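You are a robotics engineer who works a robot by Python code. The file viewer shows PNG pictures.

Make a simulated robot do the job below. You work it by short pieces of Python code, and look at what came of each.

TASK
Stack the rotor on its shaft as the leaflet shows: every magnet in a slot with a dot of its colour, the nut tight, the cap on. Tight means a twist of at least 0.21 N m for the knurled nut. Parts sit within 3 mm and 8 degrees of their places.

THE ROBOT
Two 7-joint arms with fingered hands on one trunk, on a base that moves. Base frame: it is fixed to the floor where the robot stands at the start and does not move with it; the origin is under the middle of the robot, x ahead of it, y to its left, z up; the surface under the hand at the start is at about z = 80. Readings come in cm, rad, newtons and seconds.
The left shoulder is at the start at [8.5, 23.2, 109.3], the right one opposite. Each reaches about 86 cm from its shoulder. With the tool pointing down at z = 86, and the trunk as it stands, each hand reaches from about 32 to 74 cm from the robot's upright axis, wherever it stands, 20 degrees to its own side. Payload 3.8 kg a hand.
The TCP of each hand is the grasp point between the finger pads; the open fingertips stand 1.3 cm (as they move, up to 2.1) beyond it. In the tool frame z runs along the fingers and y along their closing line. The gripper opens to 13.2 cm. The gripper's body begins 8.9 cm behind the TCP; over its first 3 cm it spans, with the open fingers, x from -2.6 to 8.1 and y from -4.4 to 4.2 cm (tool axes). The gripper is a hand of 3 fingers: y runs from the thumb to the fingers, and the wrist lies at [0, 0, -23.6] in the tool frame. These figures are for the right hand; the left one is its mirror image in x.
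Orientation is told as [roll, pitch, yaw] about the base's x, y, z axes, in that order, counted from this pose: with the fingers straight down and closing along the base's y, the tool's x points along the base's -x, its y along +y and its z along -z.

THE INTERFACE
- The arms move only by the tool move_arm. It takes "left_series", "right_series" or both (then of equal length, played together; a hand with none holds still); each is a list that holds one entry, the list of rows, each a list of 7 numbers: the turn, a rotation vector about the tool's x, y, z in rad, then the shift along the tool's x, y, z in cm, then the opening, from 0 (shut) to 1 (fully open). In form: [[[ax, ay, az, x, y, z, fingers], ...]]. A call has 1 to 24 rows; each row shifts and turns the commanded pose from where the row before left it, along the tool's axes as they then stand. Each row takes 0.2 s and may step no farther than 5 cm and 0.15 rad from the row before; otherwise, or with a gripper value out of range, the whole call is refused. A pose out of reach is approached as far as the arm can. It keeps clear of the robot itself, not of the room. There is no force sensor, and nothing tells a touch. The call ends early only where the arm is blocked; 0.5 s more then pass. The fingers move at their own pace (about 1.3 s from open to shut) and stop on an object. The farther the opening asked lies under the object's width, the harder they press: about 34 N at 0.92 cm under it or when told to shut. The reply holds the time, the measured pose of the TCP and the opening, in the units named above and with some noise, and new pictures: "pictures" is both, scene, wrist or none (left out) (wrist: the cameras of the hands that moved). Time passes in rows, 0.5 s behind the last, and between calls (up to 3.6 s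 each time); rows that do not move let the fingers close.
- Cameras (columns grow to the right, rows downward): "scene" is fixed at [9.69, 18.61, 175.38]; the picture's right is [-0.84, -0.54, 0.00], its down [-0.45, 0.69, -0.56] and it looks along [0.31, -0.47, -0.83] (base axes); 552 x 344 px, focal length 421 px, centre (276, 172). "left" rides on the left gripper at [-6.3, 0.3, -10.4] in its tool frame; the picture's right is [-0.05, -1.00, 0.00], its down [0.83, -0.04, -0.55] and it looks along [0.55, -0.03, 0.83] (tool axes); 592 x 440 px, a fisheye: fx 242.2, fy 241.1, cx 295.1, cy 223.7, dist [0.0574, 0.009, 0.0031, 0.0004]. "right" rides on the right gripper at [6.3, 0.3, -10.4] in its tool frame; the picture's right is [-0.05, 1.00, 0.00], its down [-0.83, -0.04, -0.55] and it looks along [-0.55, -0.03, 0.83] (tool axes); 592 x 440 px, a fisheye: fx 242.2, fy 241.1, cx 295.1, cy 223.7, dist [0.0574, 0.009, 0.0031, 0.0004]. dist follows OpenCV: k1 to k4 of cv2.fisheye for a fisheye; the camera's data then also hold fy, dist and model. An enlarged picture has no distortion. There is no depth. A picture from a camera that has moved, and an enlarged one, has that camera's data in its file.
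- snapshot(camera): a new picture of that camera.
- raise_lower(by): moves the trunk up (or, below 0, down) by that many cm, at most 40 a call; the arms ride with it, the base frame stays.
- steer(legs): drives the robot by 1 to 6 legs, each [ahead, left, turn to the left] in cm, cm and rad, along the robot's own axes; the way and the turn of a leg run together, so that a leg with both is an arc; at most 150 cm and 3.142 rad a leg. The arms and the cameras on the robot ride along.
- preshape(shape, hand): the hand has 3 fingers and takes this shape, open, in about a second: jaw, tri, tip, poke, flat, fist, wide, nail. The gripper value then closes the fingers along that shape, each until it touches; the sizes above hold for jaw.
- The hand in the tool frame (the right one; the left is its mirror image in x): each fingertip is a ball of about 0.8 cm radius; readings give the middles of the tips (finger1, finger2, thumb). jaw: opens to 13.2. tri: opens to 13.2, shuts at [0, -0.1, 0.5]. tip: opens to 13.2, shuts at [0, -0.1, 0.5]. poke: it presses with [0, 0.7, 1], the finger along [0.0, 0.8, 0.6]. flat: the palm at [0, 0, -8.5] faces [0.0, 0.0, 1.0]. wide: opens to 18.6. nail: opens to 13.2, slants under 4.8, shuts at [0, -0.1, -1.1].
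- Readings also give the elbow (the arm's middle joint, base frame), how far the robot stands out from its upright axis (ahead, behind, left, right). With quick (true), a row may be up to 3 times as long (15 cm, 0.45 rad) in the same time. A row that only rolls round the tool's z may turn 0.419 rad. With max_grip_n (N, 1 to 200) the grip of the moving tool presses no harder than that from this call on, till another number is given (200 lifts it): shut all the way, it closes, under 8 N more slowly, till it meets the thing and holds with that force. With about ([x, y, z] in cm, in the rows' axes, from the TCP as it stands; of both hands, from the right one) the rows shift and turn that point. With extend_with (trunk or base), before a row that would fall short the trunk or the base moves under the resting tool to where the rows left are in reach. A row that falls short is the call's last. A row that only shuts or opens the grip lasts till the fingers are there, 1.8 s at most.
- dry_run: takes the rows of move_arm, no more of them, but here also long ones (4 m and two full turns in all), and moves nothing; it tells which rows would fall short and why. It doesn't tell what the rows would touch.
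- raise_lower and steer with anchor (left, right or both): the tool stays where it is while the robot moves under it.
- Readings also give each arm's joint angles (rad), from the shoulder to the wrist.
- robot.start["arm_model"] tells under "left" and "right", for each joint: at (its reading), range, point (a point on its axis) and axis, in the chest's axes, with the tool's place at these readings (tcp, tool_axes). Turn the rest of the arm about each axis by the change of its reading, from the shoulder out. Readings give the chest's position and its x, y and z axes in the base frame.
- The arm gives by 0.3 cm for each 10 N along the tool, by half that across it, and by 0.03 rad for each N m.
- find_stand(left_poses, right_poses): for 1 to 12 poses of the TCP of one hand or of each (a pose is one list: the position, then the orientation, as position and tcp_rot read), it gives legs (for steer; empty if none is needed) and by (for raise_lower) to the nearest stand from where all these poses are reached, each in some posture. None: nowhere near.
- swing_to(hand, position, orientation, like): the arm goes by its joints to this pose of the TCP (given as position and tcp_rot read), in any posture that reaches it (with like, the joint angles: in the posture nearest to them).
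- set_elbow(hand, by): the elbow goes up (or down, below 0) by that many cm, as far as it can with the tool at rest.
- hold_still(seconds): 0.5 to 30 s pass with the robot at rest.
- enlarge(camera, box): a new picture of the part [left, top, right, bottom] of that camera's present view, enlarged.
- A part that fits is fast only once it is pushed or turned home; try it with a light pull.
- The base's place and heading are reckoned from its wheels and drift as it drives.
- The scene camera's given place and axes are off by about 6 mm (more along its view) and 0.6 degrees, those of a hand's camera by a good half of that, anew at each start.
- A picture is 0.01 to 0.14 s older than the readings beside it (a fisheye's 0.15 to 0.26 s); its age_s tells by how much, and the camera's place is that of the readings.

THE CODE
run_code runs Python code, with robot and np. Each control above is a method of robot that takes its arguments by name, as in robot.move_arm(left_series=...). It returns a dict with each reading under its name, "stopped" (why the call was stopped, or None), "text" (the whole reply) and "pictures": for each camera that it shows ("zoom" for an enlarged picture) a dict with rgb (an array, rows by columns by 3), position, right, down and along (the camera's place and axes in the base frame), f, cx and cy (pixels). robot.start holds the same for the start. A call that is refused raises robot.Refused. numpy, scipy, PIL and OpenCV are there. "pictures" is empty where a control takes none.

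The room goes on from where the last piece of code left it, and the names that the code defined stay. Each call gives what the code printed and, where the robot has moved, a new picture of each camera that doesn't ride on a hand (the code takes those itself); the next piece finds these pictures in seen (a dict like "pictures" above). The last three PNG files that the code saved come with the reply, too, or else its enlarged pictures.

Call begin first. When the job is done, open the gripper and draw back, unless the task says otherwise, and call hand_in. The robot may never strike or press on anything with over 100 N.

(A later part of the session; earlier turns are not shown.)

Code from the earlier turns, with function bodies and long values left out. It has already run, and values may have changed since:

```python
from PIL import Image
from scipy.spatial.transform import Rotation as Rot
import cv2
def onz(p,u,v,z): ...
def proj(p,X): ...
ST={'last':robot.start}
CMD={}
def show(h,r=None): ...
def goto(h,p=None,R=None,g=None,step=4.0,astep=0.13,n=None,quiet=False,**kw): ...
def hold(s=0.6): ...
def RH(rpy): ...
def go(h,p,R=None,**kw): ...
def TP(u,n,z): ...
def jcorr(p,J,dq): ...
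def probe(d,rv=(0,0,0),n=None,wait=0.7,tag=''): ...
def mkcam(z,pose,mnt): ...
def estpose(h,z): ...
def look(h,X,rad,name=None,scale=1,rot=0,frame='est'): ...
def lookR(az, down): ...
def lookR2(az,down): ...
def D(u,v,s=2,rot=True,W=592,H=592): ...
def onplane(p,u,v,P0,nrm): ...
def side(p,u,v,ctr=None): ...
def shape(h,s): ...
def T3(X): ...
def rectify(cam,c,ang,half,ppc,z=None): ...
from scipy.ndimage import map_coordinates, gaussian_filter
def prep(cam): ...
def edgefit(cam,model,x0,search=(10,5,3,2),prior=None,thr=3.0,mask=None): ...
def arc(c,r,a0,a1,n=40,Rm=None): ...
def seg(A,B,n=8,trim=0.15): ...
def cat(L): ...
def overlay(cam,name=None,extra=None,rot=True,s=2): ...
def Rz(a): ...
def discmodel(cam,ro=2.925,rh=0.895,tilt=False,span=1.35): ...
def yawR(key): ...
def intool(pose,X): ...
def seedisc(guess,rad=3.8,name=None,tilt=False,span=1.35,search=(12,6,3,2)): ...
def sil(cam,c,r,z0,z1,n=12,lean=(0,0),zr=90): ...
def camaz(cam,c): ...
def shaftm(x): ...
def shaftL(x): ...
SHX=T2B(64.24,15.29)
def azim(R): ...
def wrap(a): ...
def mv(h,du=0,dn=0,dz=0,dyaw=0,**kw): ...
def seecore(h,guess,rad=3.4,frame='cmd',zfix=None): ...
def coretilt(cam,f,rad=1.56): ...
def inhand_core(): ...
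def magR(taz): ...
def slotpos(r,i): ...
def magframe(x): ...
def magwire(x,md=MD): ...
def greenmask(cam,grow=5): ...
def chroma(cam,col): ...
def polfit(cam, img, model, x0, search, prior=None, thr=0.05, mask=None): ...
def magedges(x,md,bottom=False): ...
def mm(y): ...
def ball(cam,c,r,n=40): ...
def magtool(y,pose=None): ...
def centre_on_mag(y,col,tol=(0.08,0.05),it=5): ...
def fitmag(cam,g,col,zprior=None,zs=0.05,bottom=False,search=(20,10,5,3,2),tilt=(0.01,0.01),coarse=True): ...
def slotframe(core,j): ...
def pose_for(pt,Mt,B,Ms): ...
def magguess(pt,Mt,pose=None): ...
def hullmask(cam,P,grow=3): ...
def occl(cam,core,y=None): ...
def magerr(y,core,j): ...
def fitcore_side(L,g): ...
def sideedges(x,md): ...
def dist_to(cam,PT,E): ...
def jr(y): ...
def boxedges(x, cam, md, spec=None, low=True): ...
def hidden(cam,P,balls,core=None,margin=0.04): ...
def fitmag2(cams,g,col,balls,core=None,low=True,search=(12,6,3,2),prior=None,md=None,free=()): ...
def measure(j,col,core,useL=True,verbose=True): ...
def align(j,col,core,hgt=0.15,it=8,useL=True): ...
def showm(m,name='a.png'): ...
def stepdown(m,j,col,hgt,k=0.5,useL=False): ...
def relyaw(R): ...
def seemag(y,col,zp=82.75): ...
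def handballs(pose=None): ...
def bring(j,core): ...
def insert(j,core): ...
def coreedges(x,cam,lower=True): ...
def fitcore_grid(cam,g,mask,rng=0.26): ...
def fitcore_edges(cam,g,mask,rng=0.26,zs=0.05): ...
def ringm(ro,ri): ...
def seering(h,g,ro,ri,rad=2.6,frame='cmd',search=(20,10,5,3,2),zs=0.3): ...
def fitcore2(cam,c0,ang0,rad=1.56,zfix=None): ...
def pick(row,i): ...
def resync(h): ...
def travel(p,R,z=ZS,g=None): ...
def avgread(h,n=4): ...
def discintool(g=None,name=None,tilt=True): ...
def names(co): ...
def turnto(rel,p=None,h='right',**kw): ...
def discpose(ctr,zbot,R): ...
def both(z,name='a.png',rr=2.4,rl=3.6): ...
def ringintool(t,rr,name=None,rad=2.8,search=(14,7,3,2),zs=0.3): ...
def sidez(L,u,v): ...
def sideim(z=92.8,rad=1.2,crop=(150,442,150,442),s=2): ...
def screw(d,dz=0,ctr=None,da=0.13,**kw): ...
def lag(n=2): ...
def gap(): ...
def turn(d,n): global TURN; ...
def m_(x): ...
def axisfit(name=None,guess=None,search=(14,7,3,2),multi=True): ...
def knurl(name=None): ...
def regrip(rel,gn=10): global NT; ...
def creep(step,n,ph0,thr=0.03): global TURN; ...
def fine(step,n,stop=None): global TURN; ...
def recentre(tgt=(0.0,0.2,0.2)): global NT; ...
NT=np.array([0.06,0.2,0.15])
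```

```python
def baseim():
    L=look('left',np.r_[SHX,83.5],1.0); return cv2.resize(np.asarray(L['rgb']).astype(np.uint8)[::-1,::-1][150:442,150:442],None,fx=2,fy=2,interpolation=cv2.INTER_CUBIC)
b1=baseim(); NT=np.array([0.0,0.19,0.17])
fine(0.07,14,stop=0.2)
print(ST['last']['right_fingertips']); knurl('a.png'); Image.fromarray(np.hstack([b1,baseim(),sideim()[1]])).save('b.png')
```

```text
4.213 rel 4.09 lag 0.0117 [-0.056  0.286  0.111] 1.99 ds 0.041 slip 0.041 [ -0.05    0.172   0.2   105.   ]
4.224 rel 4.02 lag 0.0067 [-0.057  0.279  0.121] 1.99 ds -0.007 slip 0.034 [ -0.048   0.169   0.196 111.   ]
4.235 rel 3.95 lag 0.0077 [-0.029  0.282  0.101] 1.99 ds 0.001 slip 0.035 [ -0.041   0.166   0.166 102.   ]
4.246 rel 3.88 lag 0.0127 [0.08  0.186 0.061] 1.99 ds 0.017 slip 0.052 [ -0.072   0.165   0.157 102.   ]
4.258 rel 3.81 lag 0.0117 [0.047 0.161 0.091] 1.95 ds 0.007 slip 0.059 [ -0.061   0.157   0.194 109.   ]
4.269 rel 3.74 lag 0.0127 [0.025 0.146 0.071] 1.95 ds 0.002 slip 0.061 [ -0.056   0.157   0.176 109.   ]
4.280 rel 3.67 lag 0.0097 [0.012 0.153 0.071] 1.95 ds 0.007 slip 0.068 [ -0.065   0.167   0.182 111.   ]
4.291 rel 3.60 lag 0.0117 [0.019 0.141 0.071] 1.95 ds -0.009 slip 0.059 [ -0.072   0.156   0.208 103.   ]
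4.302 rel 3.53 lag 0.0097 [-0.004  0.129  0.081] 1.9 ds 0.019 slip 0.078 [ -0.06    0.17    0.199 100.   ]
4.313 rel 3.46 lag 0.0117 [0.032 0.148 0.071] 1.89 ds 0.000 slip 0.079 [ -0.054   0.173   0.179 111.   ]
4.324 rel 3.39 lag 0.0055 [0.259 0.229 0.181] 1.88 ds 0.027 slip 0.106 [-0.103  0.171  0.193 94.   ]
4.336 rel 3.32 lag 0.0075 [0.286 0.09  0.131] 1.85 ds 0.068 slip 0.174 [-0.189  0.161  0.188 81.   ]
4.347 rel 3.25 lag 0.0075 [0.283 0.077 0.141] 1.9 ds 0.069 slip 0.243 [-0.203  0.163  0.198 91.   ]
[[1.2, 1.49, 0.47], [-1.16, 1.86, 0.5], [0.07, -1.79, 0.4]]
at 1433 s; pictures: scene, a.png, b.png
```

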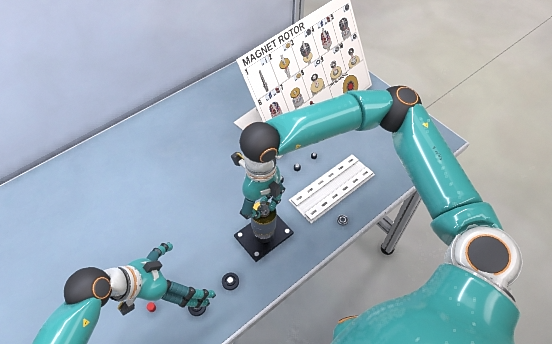

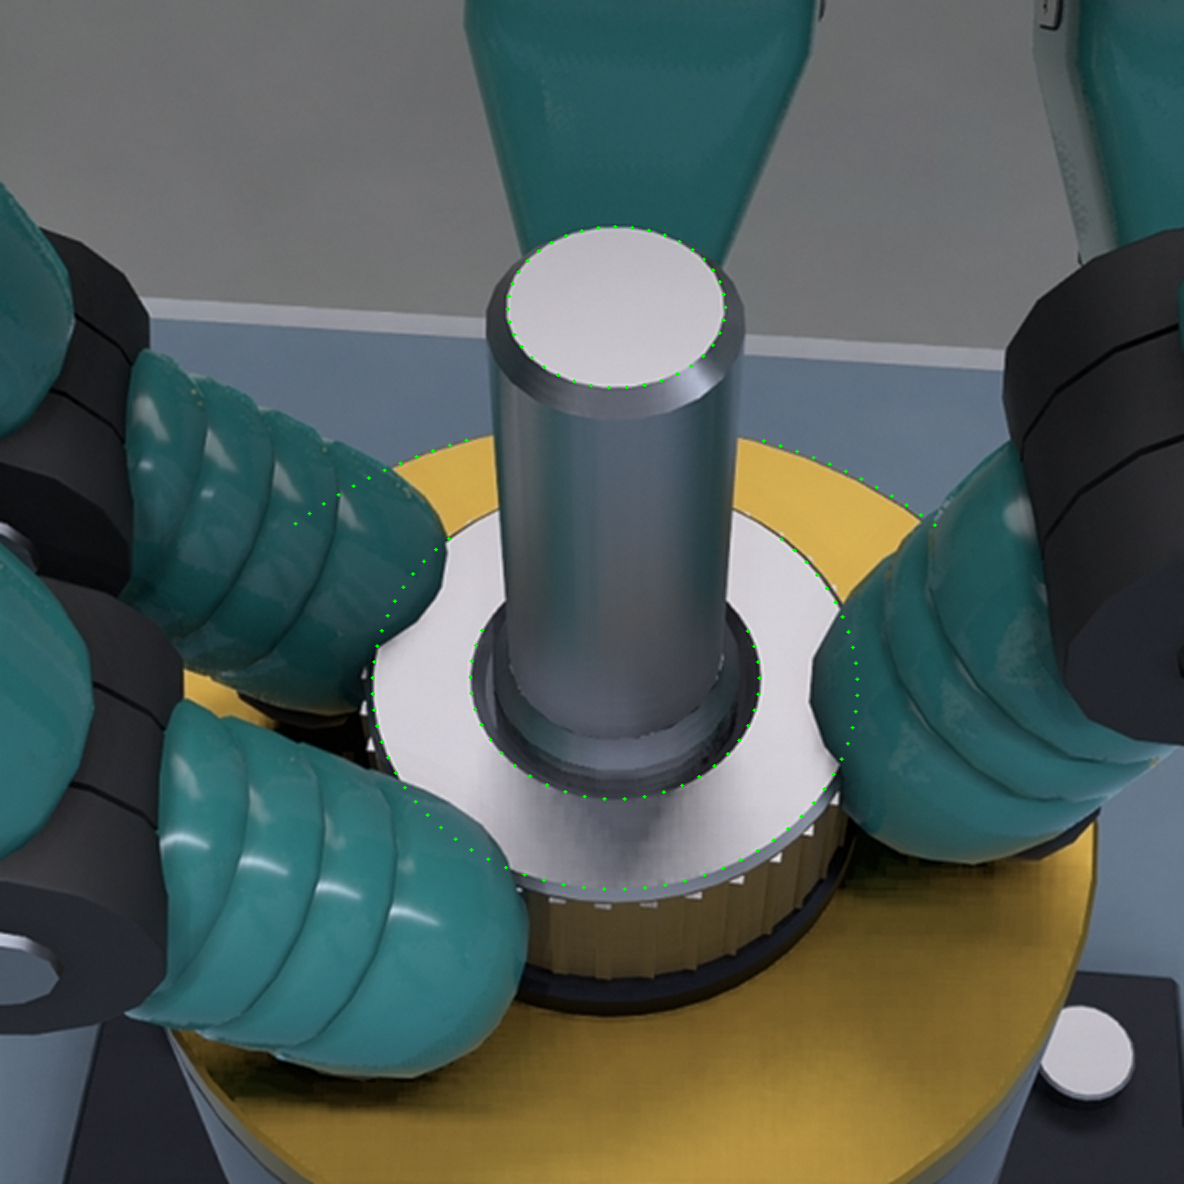

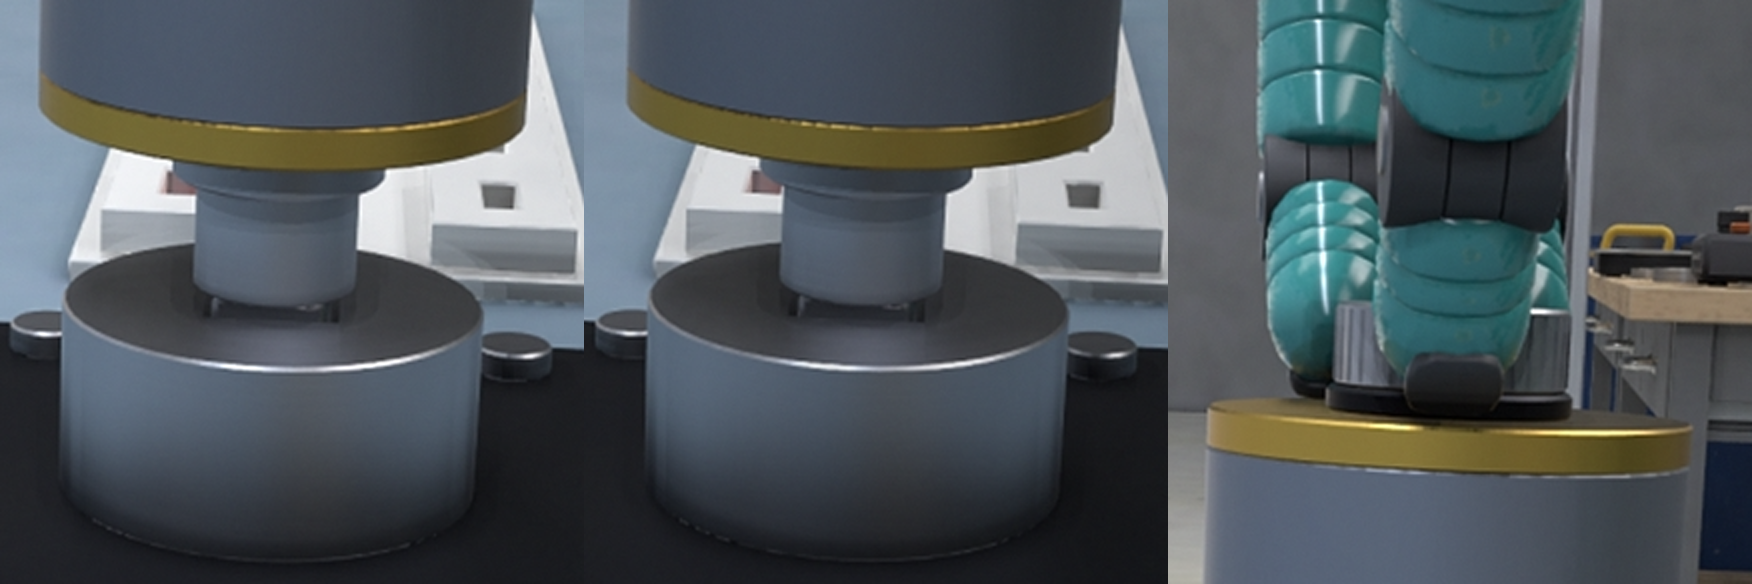

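```python
goto('right',g=0.31,quiet=True); hold(0.6); print('free lag',lag(3)); recentre((0,0.2,0.3))
NT=np.array([0,0.2,0.2]); 
screw(5.3-relyaw(CMD['right'][1])); B=[]
for k in range(6):
    screw(-0.07); B.append(lag()[5])
print('baseline open',np.round(B,4),np.mean(B))
regrip(relyaw(CMD['right'][1]),gn=34); NT=np.array([0.02,0.2,0.17]); LOG=[]
fine(0.07,12,stop=0.3)
print(ST['last']['right_fingertips']); knurl('a.png'); Image.fromarray(sideim()[1]).save('b.png')
```

```text
free lag [-0.087  0.142  0.111  0.006 -0.001 -0.   ]
  centre [0.157 0.127 0.207] {'med': 0.27, 'inl': 114, 'n': 154, 'tip': np.float64(2.93)}
  centre [-0.054  0.196  0.307] {'med': 0.26, 'inl': 113, 'n': 154, 'tip': np.float64(2.93)}
  centre [-0.058  0.184  0.31 ] {'med': 0.26, 'inl': 115, 'n': 154, 'tip': np.float64(2.93)}
  centre [0.081 0.183 0.312] {'med': 0.25, 'inl': 115, 'n': 154, 'tip': np.float64(2.93)}
baseline open [0.003 0.001 0.005 0.003 0.007 0.004] 0.0035484681934872635
  centre [0.127 0.319 0.251] {'med': 0.26, 'inl': 110, 'n': 154, 'tip': np.float64(2.93)}
  centre [0.026 0.199 0.149] {'med': 0.25, 'inl': 109, 'n': 154, 'tip': np.float64(2.93)}
  centre [0.031 0.195 0.254] {'med': 0.27, 'inl': 110, 'n': 154, 'tip': np.float64(2.93)}
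  centre [0.031 0.198 0.249] {'med': 0.26, 'inl': 112, 'n': 154, 'tip': np.float64(2.93)}
regrip [-0.12   0.171  0.085  0.004 -0.004  0.004] [-0.13   0.221  0.16   0.003 -0.005  0.004] 2.14 [[1.28, 1.72, 0.53], [-1.21, 1.7, 0.49], [0.01, -1.84, 0.28]] ph 0.020 [ 0.003  0.202  0.188 71.     2.92 ]
4.358 rel 4.81 lag 0.0037 [-0.096  0.187  0.17 ] 1.93 ds 0.064 slip 0.064 [ 0.035  0.248  0.095 59.   ]
4.369 rel 4.74 lag 0.0057 [-0.073  0.143  0.26 ] 1.83 ds 0.012 slip 0.077 [-0.116  0.167  0.396 64.   ]
4.380 rel 4.67 lag 0.0137 [-0.046  0.169  0.255] 1.83 ds -0.004 slip 0.073 [-0.092  0.167  0.358 63.   ]
4.391 rel 4.60 lag 0.0127 [-0.11   0.136  0.335] 1.83 ds 0.013 slip 0.085 [-0.077  0.17   0.324 64.   ]
4.402 rel 4.53 lag 0.0127 [-0.084  0.113  0.335] 1.83 ds -0.013 slip 0.072 [-0.091  0.162  0.361 67.   ]
4.414 rel 4.46 lag 0.0107 [-0.07   0.11   0.335] 1.83 ds 0.007 slip 0.079 [-0.107  0.168  0.392 70.   ]
4.425 rel 4.39 lag 0.0127 [-0.057  0.117  0.315] 1.83 ds 0.001 slip 0.080 [-0.088  0.166  0.345 68.   ]
4.436 rel 4.32 lag 0.0097 [-0.064  0.105  0.315] 1.83 ds 0.013 slip 0.092 [-0.109  0.174  0.385 69.   ]
4.447 rel 4.25 lag 0.0177 [-0.053  0.094  0.315] 1.82 ds 0.001 slip 0.093 [-0.1    0.164  0.373 73.   ]
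4.458 rel 4.18 lag 0.0117 [-0.062  0.103  0.315] 1.84 ds 0.000 slip 0.094 [-0.128  0.189  0.416 68.   ]
4.469 rel 4.11 lag 0.0137 [-0.051  0.093  0.315] 1.84 ds 0.002 slip 0.096 [-0.131  0.186  0.422 71.   ]
4.480 rel 4.04 lag 0.0147 [-0.082  0.184  0.475] 1.84 ds 0.002 slip 0.098 [-0.132  0.186  0.422 69.   ]
[[1.17, 1.11, 0.41], [-1.18, 1.62, 0.55], [-0.02, -1.0, 0.09]]
at 1482 s; pictures: scene, a.png, b.png
```

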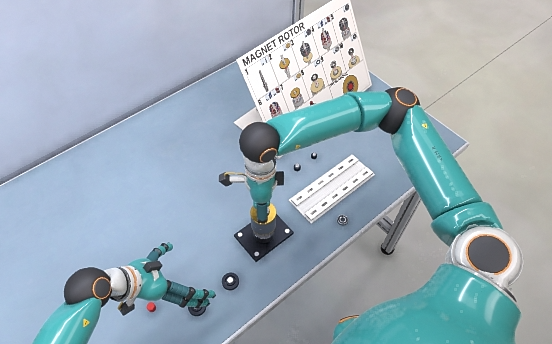

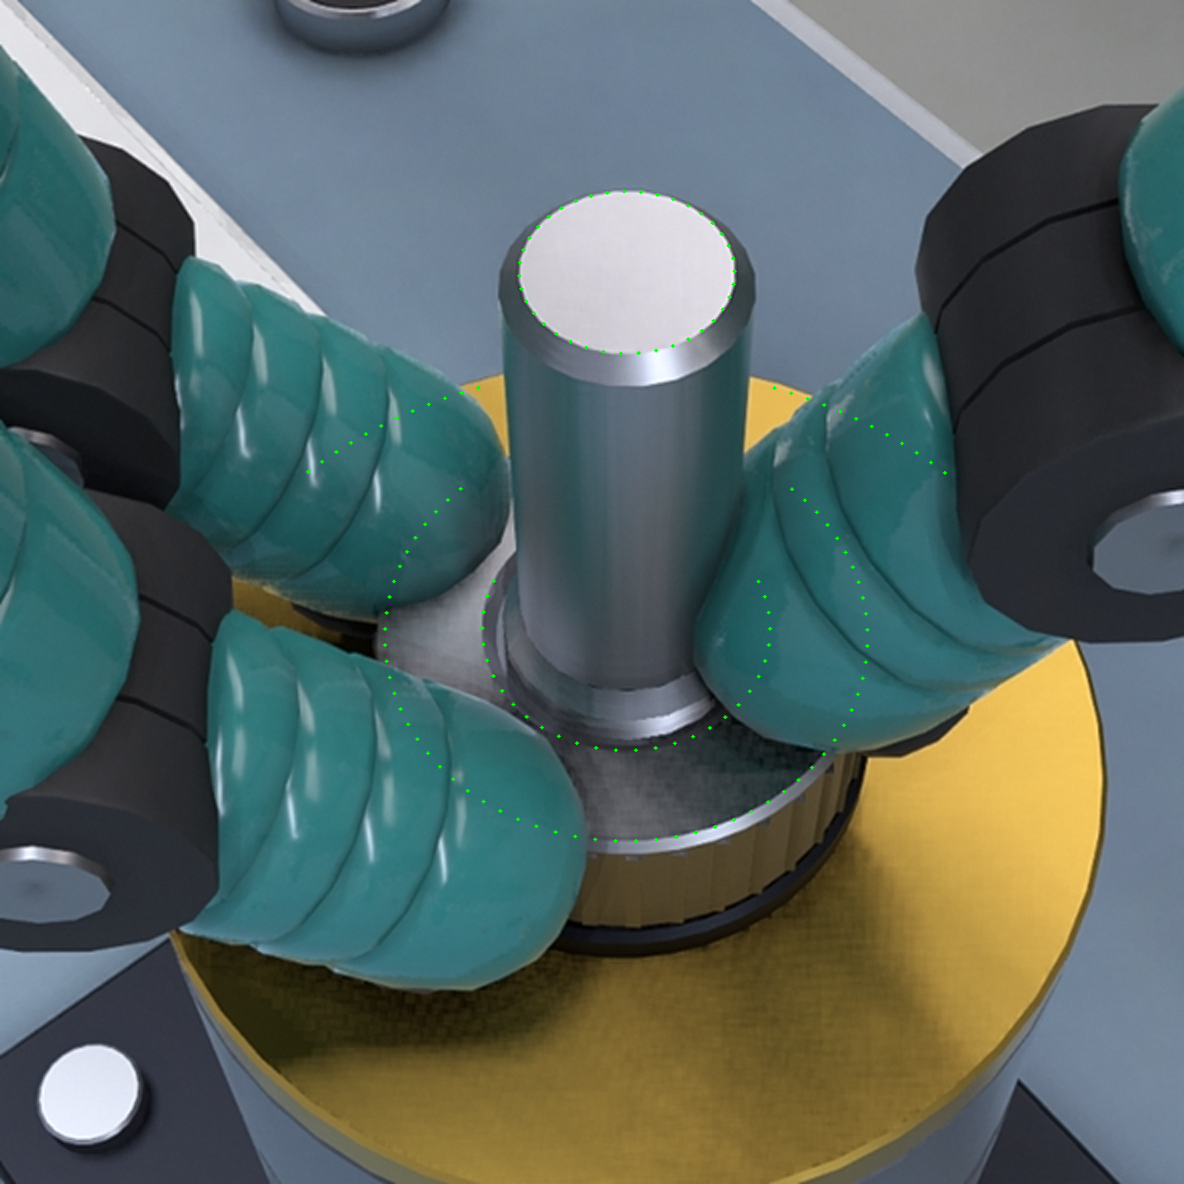

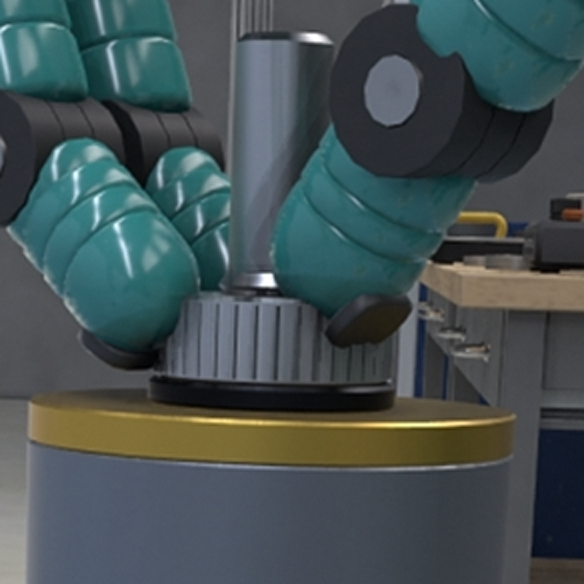

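```python
b2=baseim(); e1=lag(4)
goto('right',g=0.33,quiet=True); hold(1.0); e2=lag(4); print(e1,e2)
t,inf,c=axisfit('a.png'); print(t,inf)
Image.fromarray(np.hstack([b2,baseim(),sideim()[1]])).save('b.png')
```

```text
[-0.082  0.184  0.475 -0.    -0.005  0.015] [-0.122  0.154  0.192 -0.001  0.002  0.002]
[-0.001  0.305  0.243] {'med': 0.24, 'inl': 128, 'n': 154, 'tip': np.float64(2.95)}
at 1489 s; pictures: scene, a.png, b.png
```

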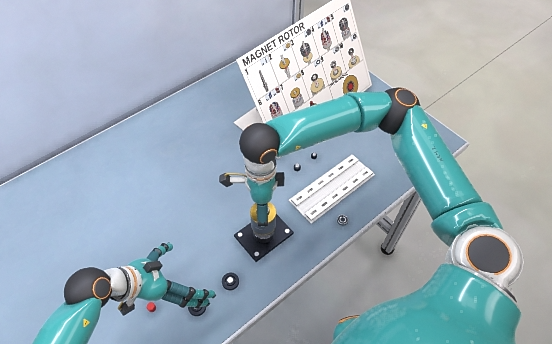

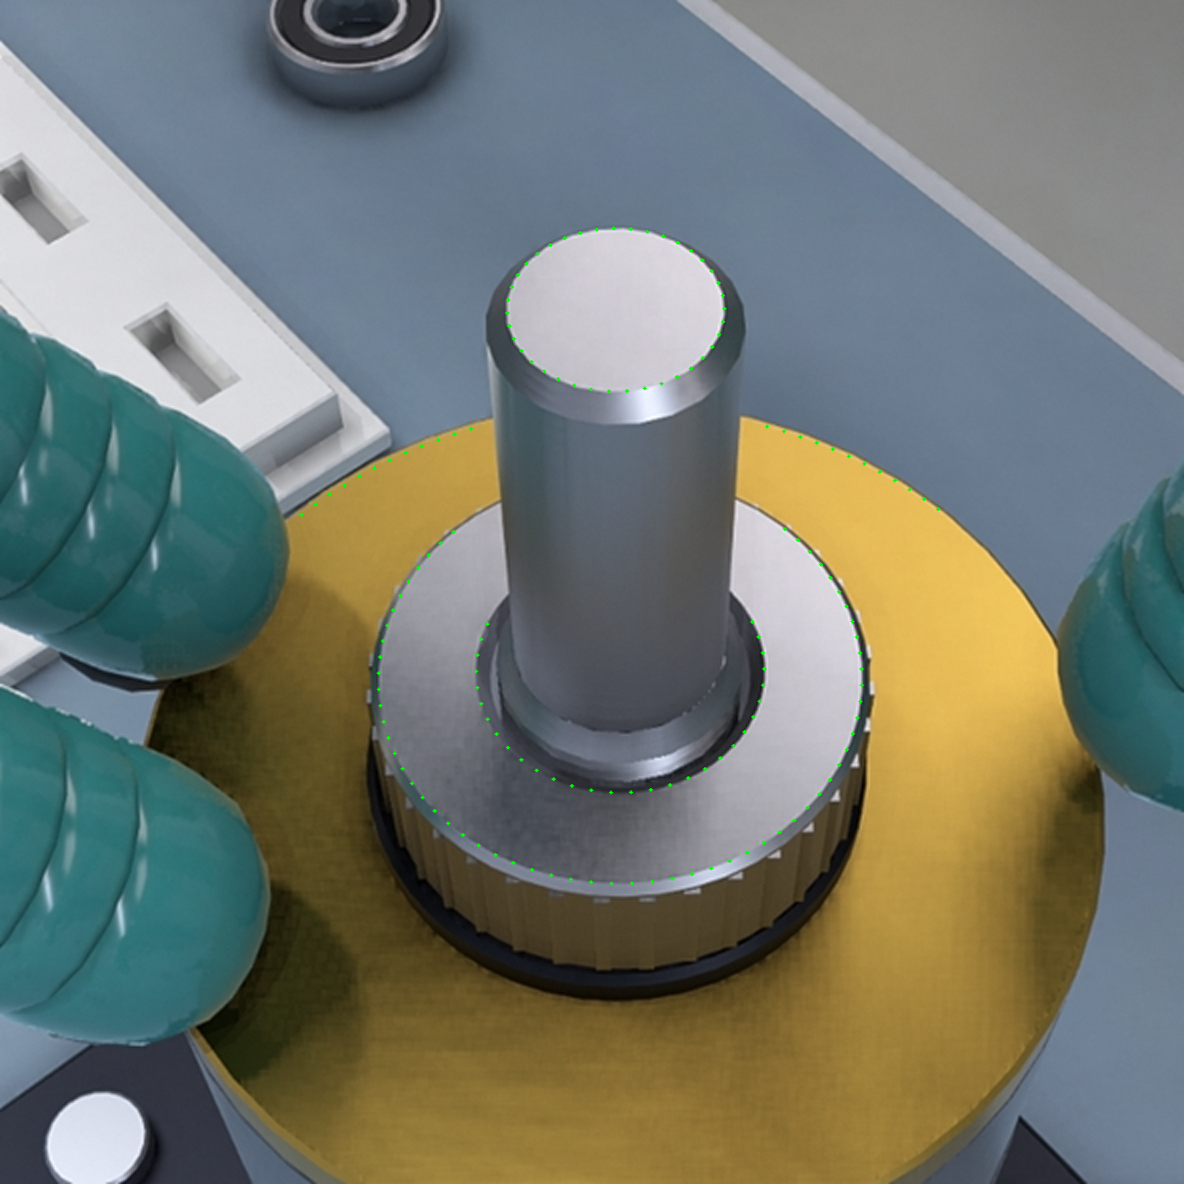

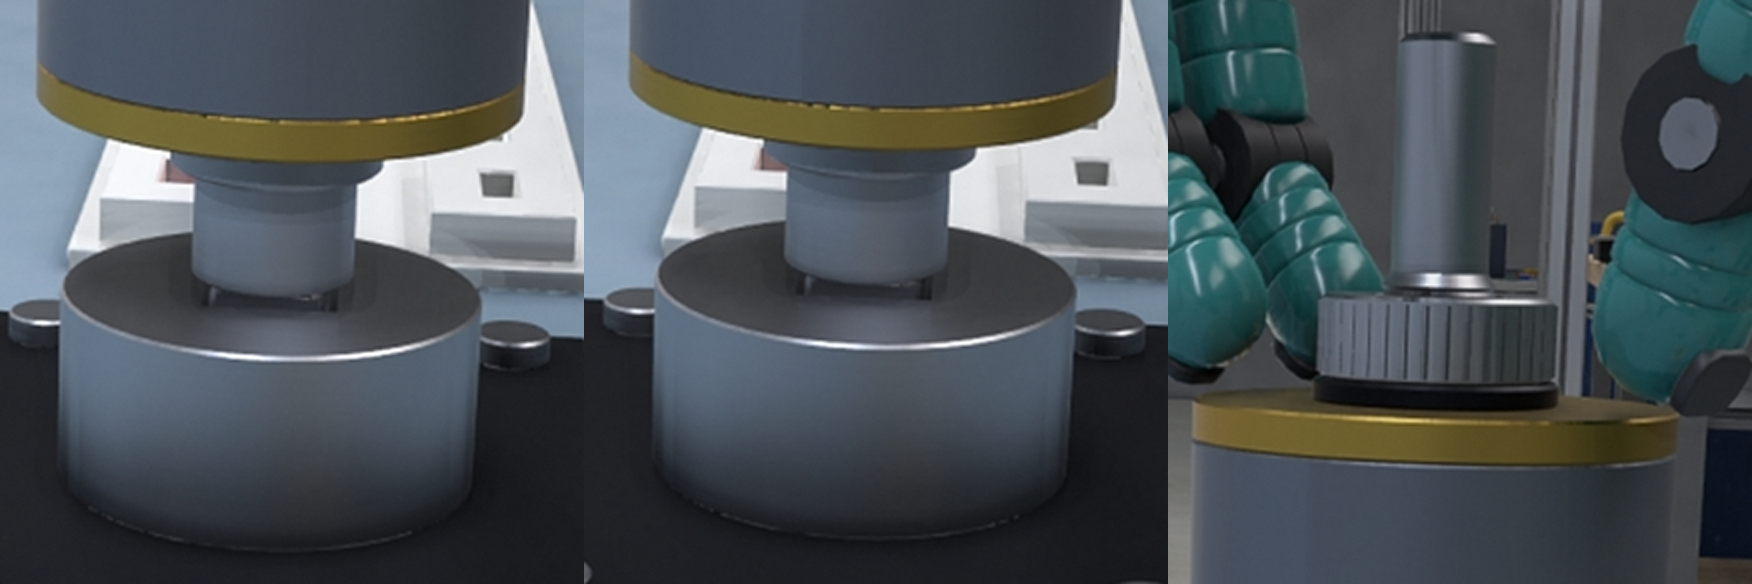

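```python
NT=np.array([0,0.25,0.24]); goto('right',g=0.31,quiet=True); screw(4.95-relyaw(CMD['right'][1])); screw(-0.1); recentre((0,0.2,0.2)); e0=lag(3)
goto('right',g=0.23,quiet=True,max_grip_n=22); goto('right',g=0.0,quiet=True,max_grip_n=22); hold(0.8); print(e0,lag(3),ST['last']['right_fingertips'])
NT=np.array([0.0,0.2,0.2]); fine(0.04,10,stop=0.25)
print(ST['last']['right_fingertips']); knurl('a.png'); s1=sideim()[1]; e1=lag(3)
goto('right',g=0.33,quiet=True); hold(1.0); e2=lag(3); print(e1,e2); Image.fromarray(np.hstack([s1,sideim()[1]])).save('b.png')
```

```text
centre [-0.116  0.23   0.218] {'med': 0.25, 'inl': 117, 'n': 154, 'tip': np.float64(2.94)}
  centre [0.035 0.242 0.21 ] {'med': 0.24, 'inl': 123, 'n': 154, 'tip': np.float64(2.95)}
[-0.085  0.279  0.183  0.001 -0.001  0.002] [-0.065  0.259  0.143 -0.    -0.001  0.002] [[1.19, 1.65, 0.51], [-1.17, 1.68, 0.46], [-0.01, -1.79, 0.28]]
4.487 rel 4.81 lag 0.0017 [-0.052  0.251  0.153] 2.03 ds 0.018 slip 0.018 [ 0.061  0.194  0.167 78.   ]
4.493 rel 4.77 lag 0.0027 [-0.129  0.193  0.073] 2.04 ds 0.025 slip 0.043 [ 0.045  0.187  0.166 88.   ]
4.499 rel 4.73 lag 0.0047 [-0.151  0.196  0.088] 2.07 ds 0.037 slip 0.080 [ 0.023  0.187  0.187 88.   ]
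4.506 rel 4.69 lag 0.0087 [-0.113  0.218  0.103] 2.06 ds 0.033 slip 0.113 [-0.001  0.175  0.193 90.   ]
4.512 rel 4.65 lag 0.0107 [-0.066  0.291  0.058] 2.06 ds 0.036 slip 0.149 [-0.019  0.183  0.188 95.   ]
4.519 rel 4.61 lag 0.0027 [-0.169  0.173  0.563] 1.71 ds 0.064 slip 0.213 [ 0.011  0.183  0.594 59.   ]
4.525 rel 4.57 lag 0.0037 [-0.132  0.146  0.613] 1.72 ds 0.016 slip 0.229 [-0.005  0.186  0.654 69.   ]
4.531 rel 4.53 lag 0.0097 [-0.116  0.129  0.623] 1.72 ds 0.006 slip 0.236 [ 0.003  0.164  0.664 66.   ]
4.538 rel 4.49 lag 0.0127 [-0.14   0.102  0.633] 1.71 ds 0.024 slip 0.259 [-0.005  0.167  0.73  65.   ]
[[1.16, 1.44, 0.54], [-1.19, 1.49, 0.48], [0.06, -1.09, 0.02]]
[-0.14   0.102  0.633  0.008 -0.008  0.013] [-0.14   0.202  0.143  0.004  0.     0.004]
at 1520 s; pictures: scene, a.png, b.png
```

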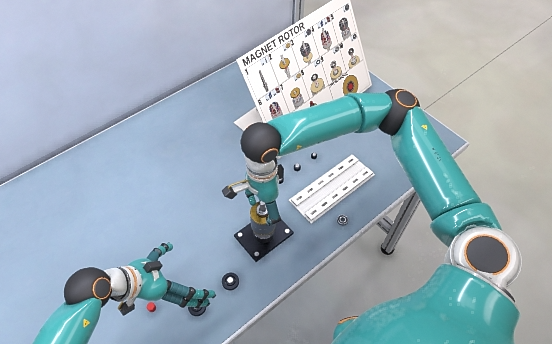

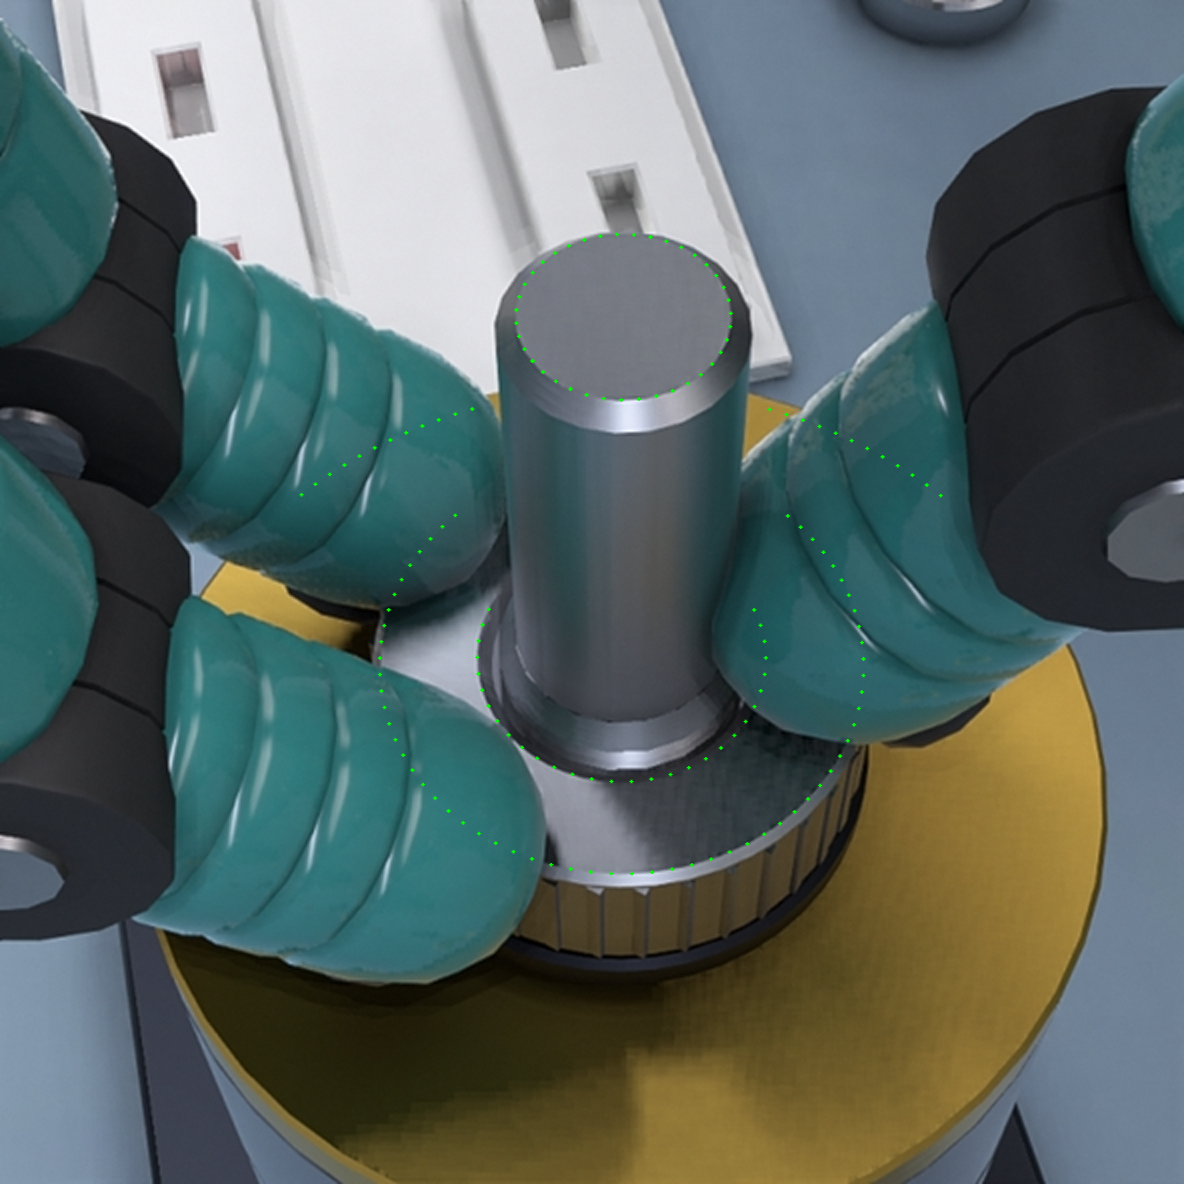

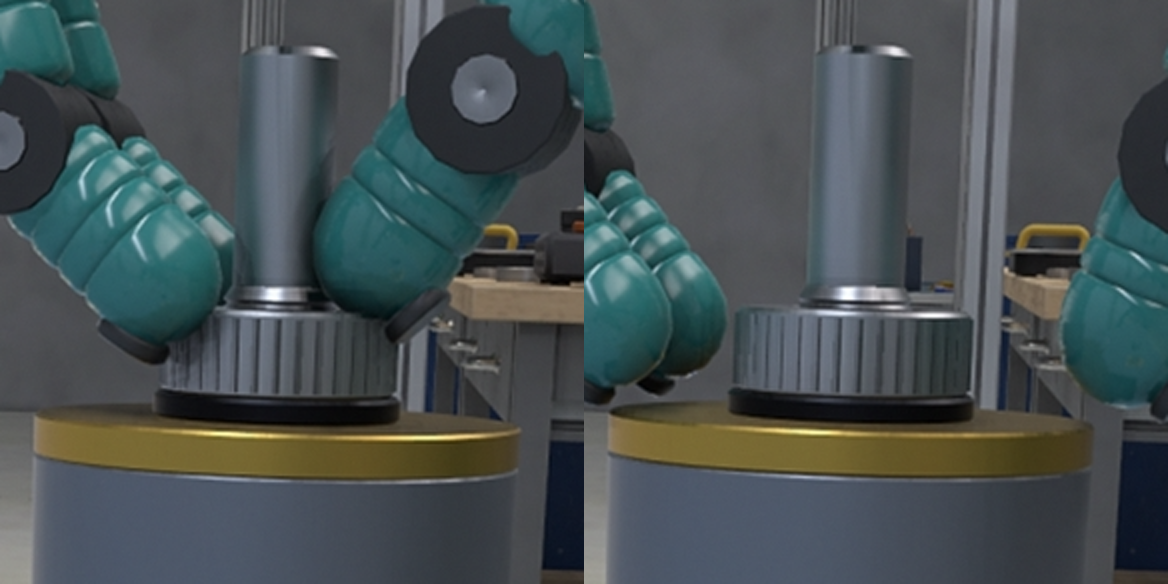

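```python
mv('right',dz=6.5,step=1.5); turnto(0.2); resync('right')
goto('right',g=0.31,quiet=True,max_grip_n=6)
go('right',TP(45.5,5.2,99),RH([0,0,0.1]),quiet=True); resync('right')
go('right',TP(45.5,5.2,85),step=2.5); hold(0.6)
c=look('right',TP(45.5,5.2,80.8),3,'a.png',1.5,180,frame='cmd')
L=look('left',TP(45.5,5.2,80.8),2,'b.png',1.5,180)
```

```text
right t 1533.9 pos [22.68, -35.29, 84.74] rot [-0.001, 0.001, -0.198] w 4.0 stop None
   err [ 0.118  0.144 -0.26 ] [-0.001  0.001  0.006]
at 1535 s; pictures: scene, a.png, b.png
```

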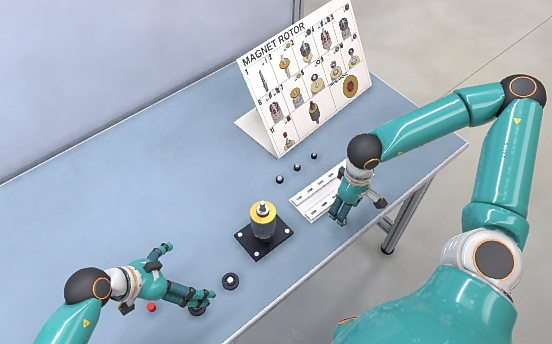

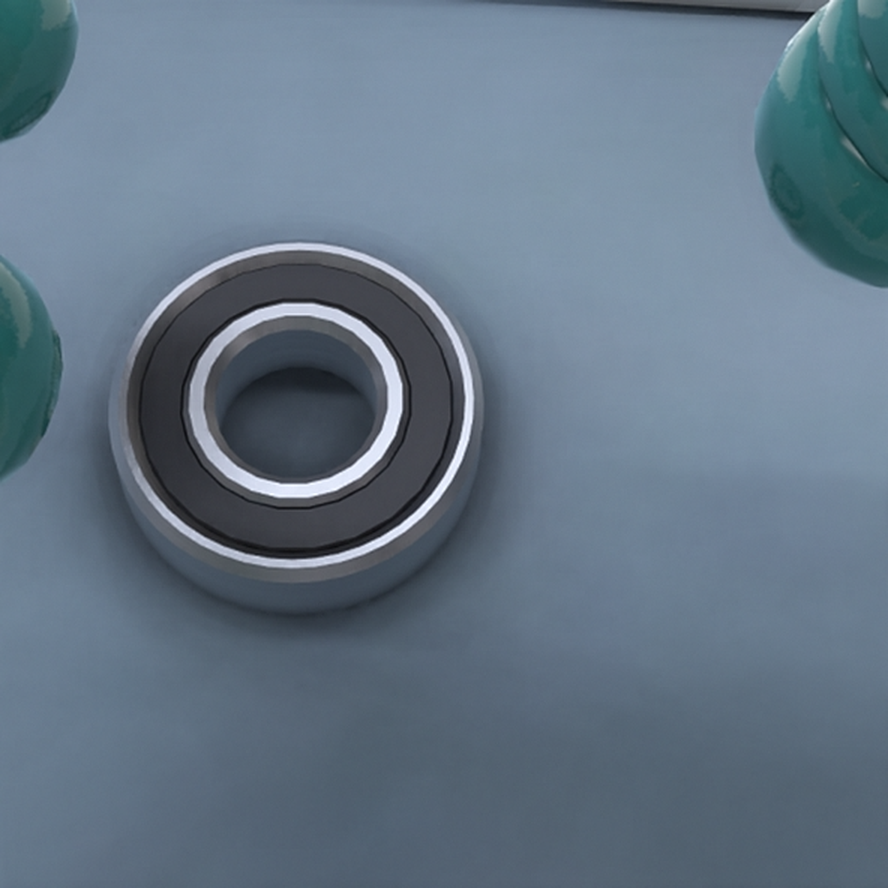

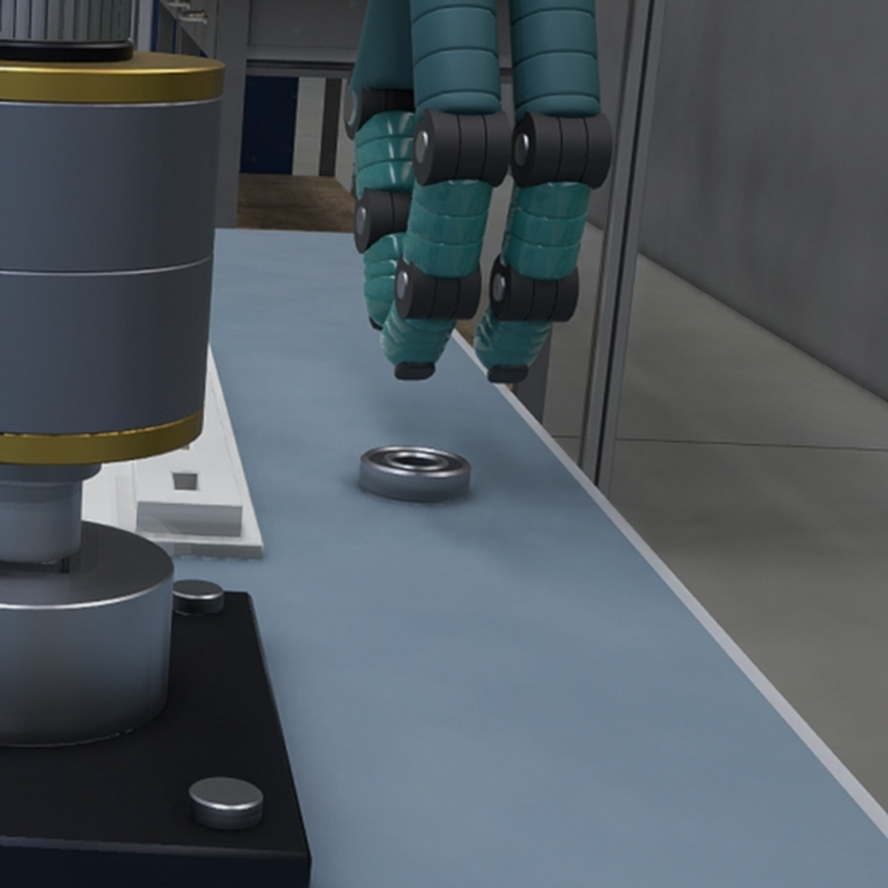

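```python
def seebear(g,name=None,search=(3,2,2),rad=2.6,tilt=False):
    c=look('right',g[:3],rad,frame='cmd')
    def m(x):
        Rt=Rot.from_rotvec([x[3],x[4],0]).as_matrix() if tilt else np.eye(3)
        return cat([arc(x[:3],r_,0,2*np.pi,48,Rt) for r_ in BR])
    best=None
    for ox in np.arange(-0.18,0.19,0.06):
        for oy in np.arange(-0.18,0.19,0.06):
            X=np.array(g[:3])+[ox,oy,0]; gr=np.asarray(c['rgb']).astype(float).min(2) if best is None else gr
            s=0
            for r_,w in (((BR[0]+BR[1])/2,1),((BR[2]+BR[3])/2,1),(1.0,-1),(BR[2]+0.06,-1)):
                uv=proj(c,arc(X,r_,0,2*np.pi,40)[0]); s+=w*map_coordinates(gr,[uv[:,1],uv[:,0]],order=1,mode='nearest').mean()
            if best is None or s>best[0]: best=(s,X)
    x0=np.r_[best[1],0,0] if tilt else best[1]
    f,inf=edgefit(c,m,x0,search=search,mask=greenmask(c,3),prior=lambda x:[(x[2]-g[2])/0.3])
    if name: overlay(c,name)
    return f,inf,c
BR=(1.32,1.26,0.805,0.69)
B0=onz(c,*D(296,398,1.5),80.95); f,inf,c=seebear(B0); print(T3(f),inf)
R=CMD['right'][1]
go('right',f-R@np.array([0,0.18,1.6]),step=1,quiet=True); hold(0.6)
f,inf,c=seebear(f,'a.png'); print(T3(f),inf,intool(CMD['right'],f)); show('right')
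```

```text
[46.366  5.356 80.94 ] {'med': 0.26, 'inl': 187, 'n': 192}
[46.374  5.479 81.028] {'med': 0.25, 'inl': 173, 'n': 192} [-0.123  0.175  1.512]
right t 1536.1 pos [22.82, -34.69, 82.28] rot [-0.001, 0.001, -0.198] w 4.0 stop None
at 1536 s; pictures: scene, a.png
```

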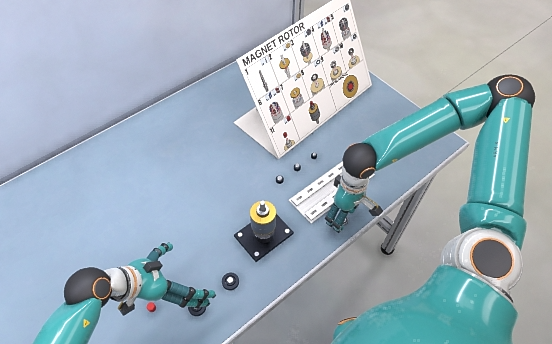

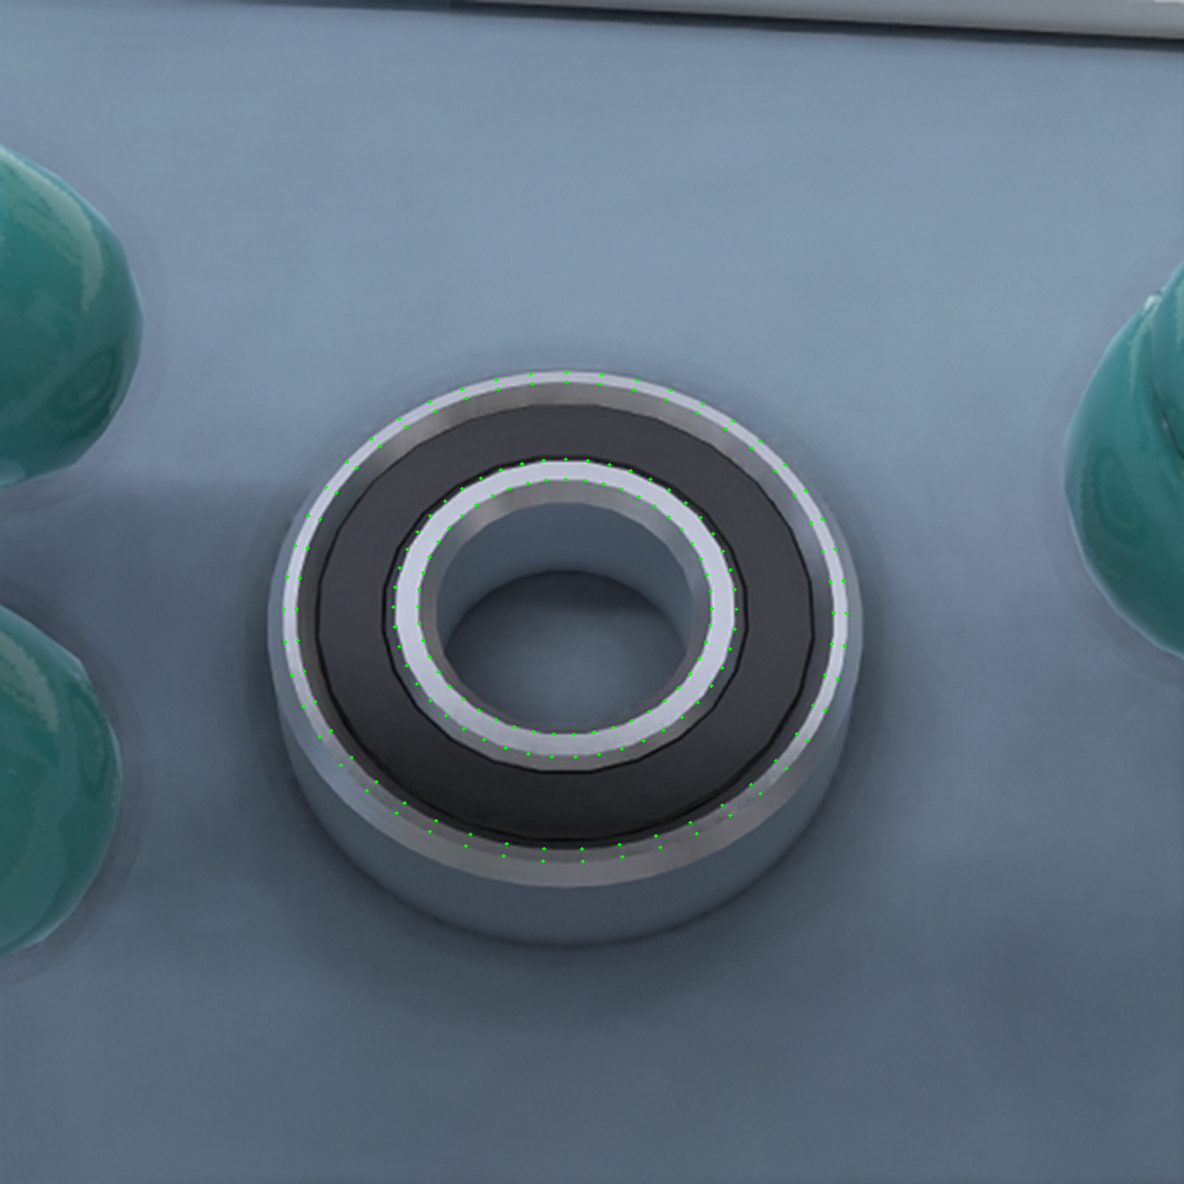

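```python
go('right',f-R@np.array([0,0.18,0.48]),step=0.3); hold(0.6)
f,inf,c=seebear(f+[0,0,-0.05]); t=intool(CMD['right'],f); print(t,inf)
goto('right',g=0.23,quiet=True,max_grip_n=5); hold(0.5)
goto('right',g=0.0,quiet=True,max_grip_n=5); r=hold(1.0); print(r['right_width'],r['right_fingertips'])
mv('right',dz=0.7,step=0.25); hold(0.6)
def bearintool(t,name=None):
    p,R=CMD['right']; f,inf,c=seebear(p+R@t,name,tilt=True); return intool(CMD['right'],f[:3]),f[3:],inf
BT,tl,inf=bearintool(t,'a.png'); print(BT,tl,inf,ST['last']['right_width'])
L=look('left',CMD['right'][0],1.5,'b.png',1.5,180)
```

```text
right t 1537.1 pos [23.05, -34.84, 81.39] rot [-0.001, -0.001, -0.198] w 4.03 stop None
   err [-0.003  0.02  -0.118] [-0.001 -0.001  0.006]
[0.093 0.27  0.687] {'med': 0.25, 'inl': 175, 'n': 192}
1.83 [[1.25, 1.6, 0.52], [-1.23, 1.62, 0.51], [-0.01, -2.05, 0.41]]
[0.286 0.111 0.642] [-0.006  0.026] {'med': 0.57, 'inl': 25, 'n': 192} 1.47
at 1543 s; pictures: scene, a.png, b.png
```

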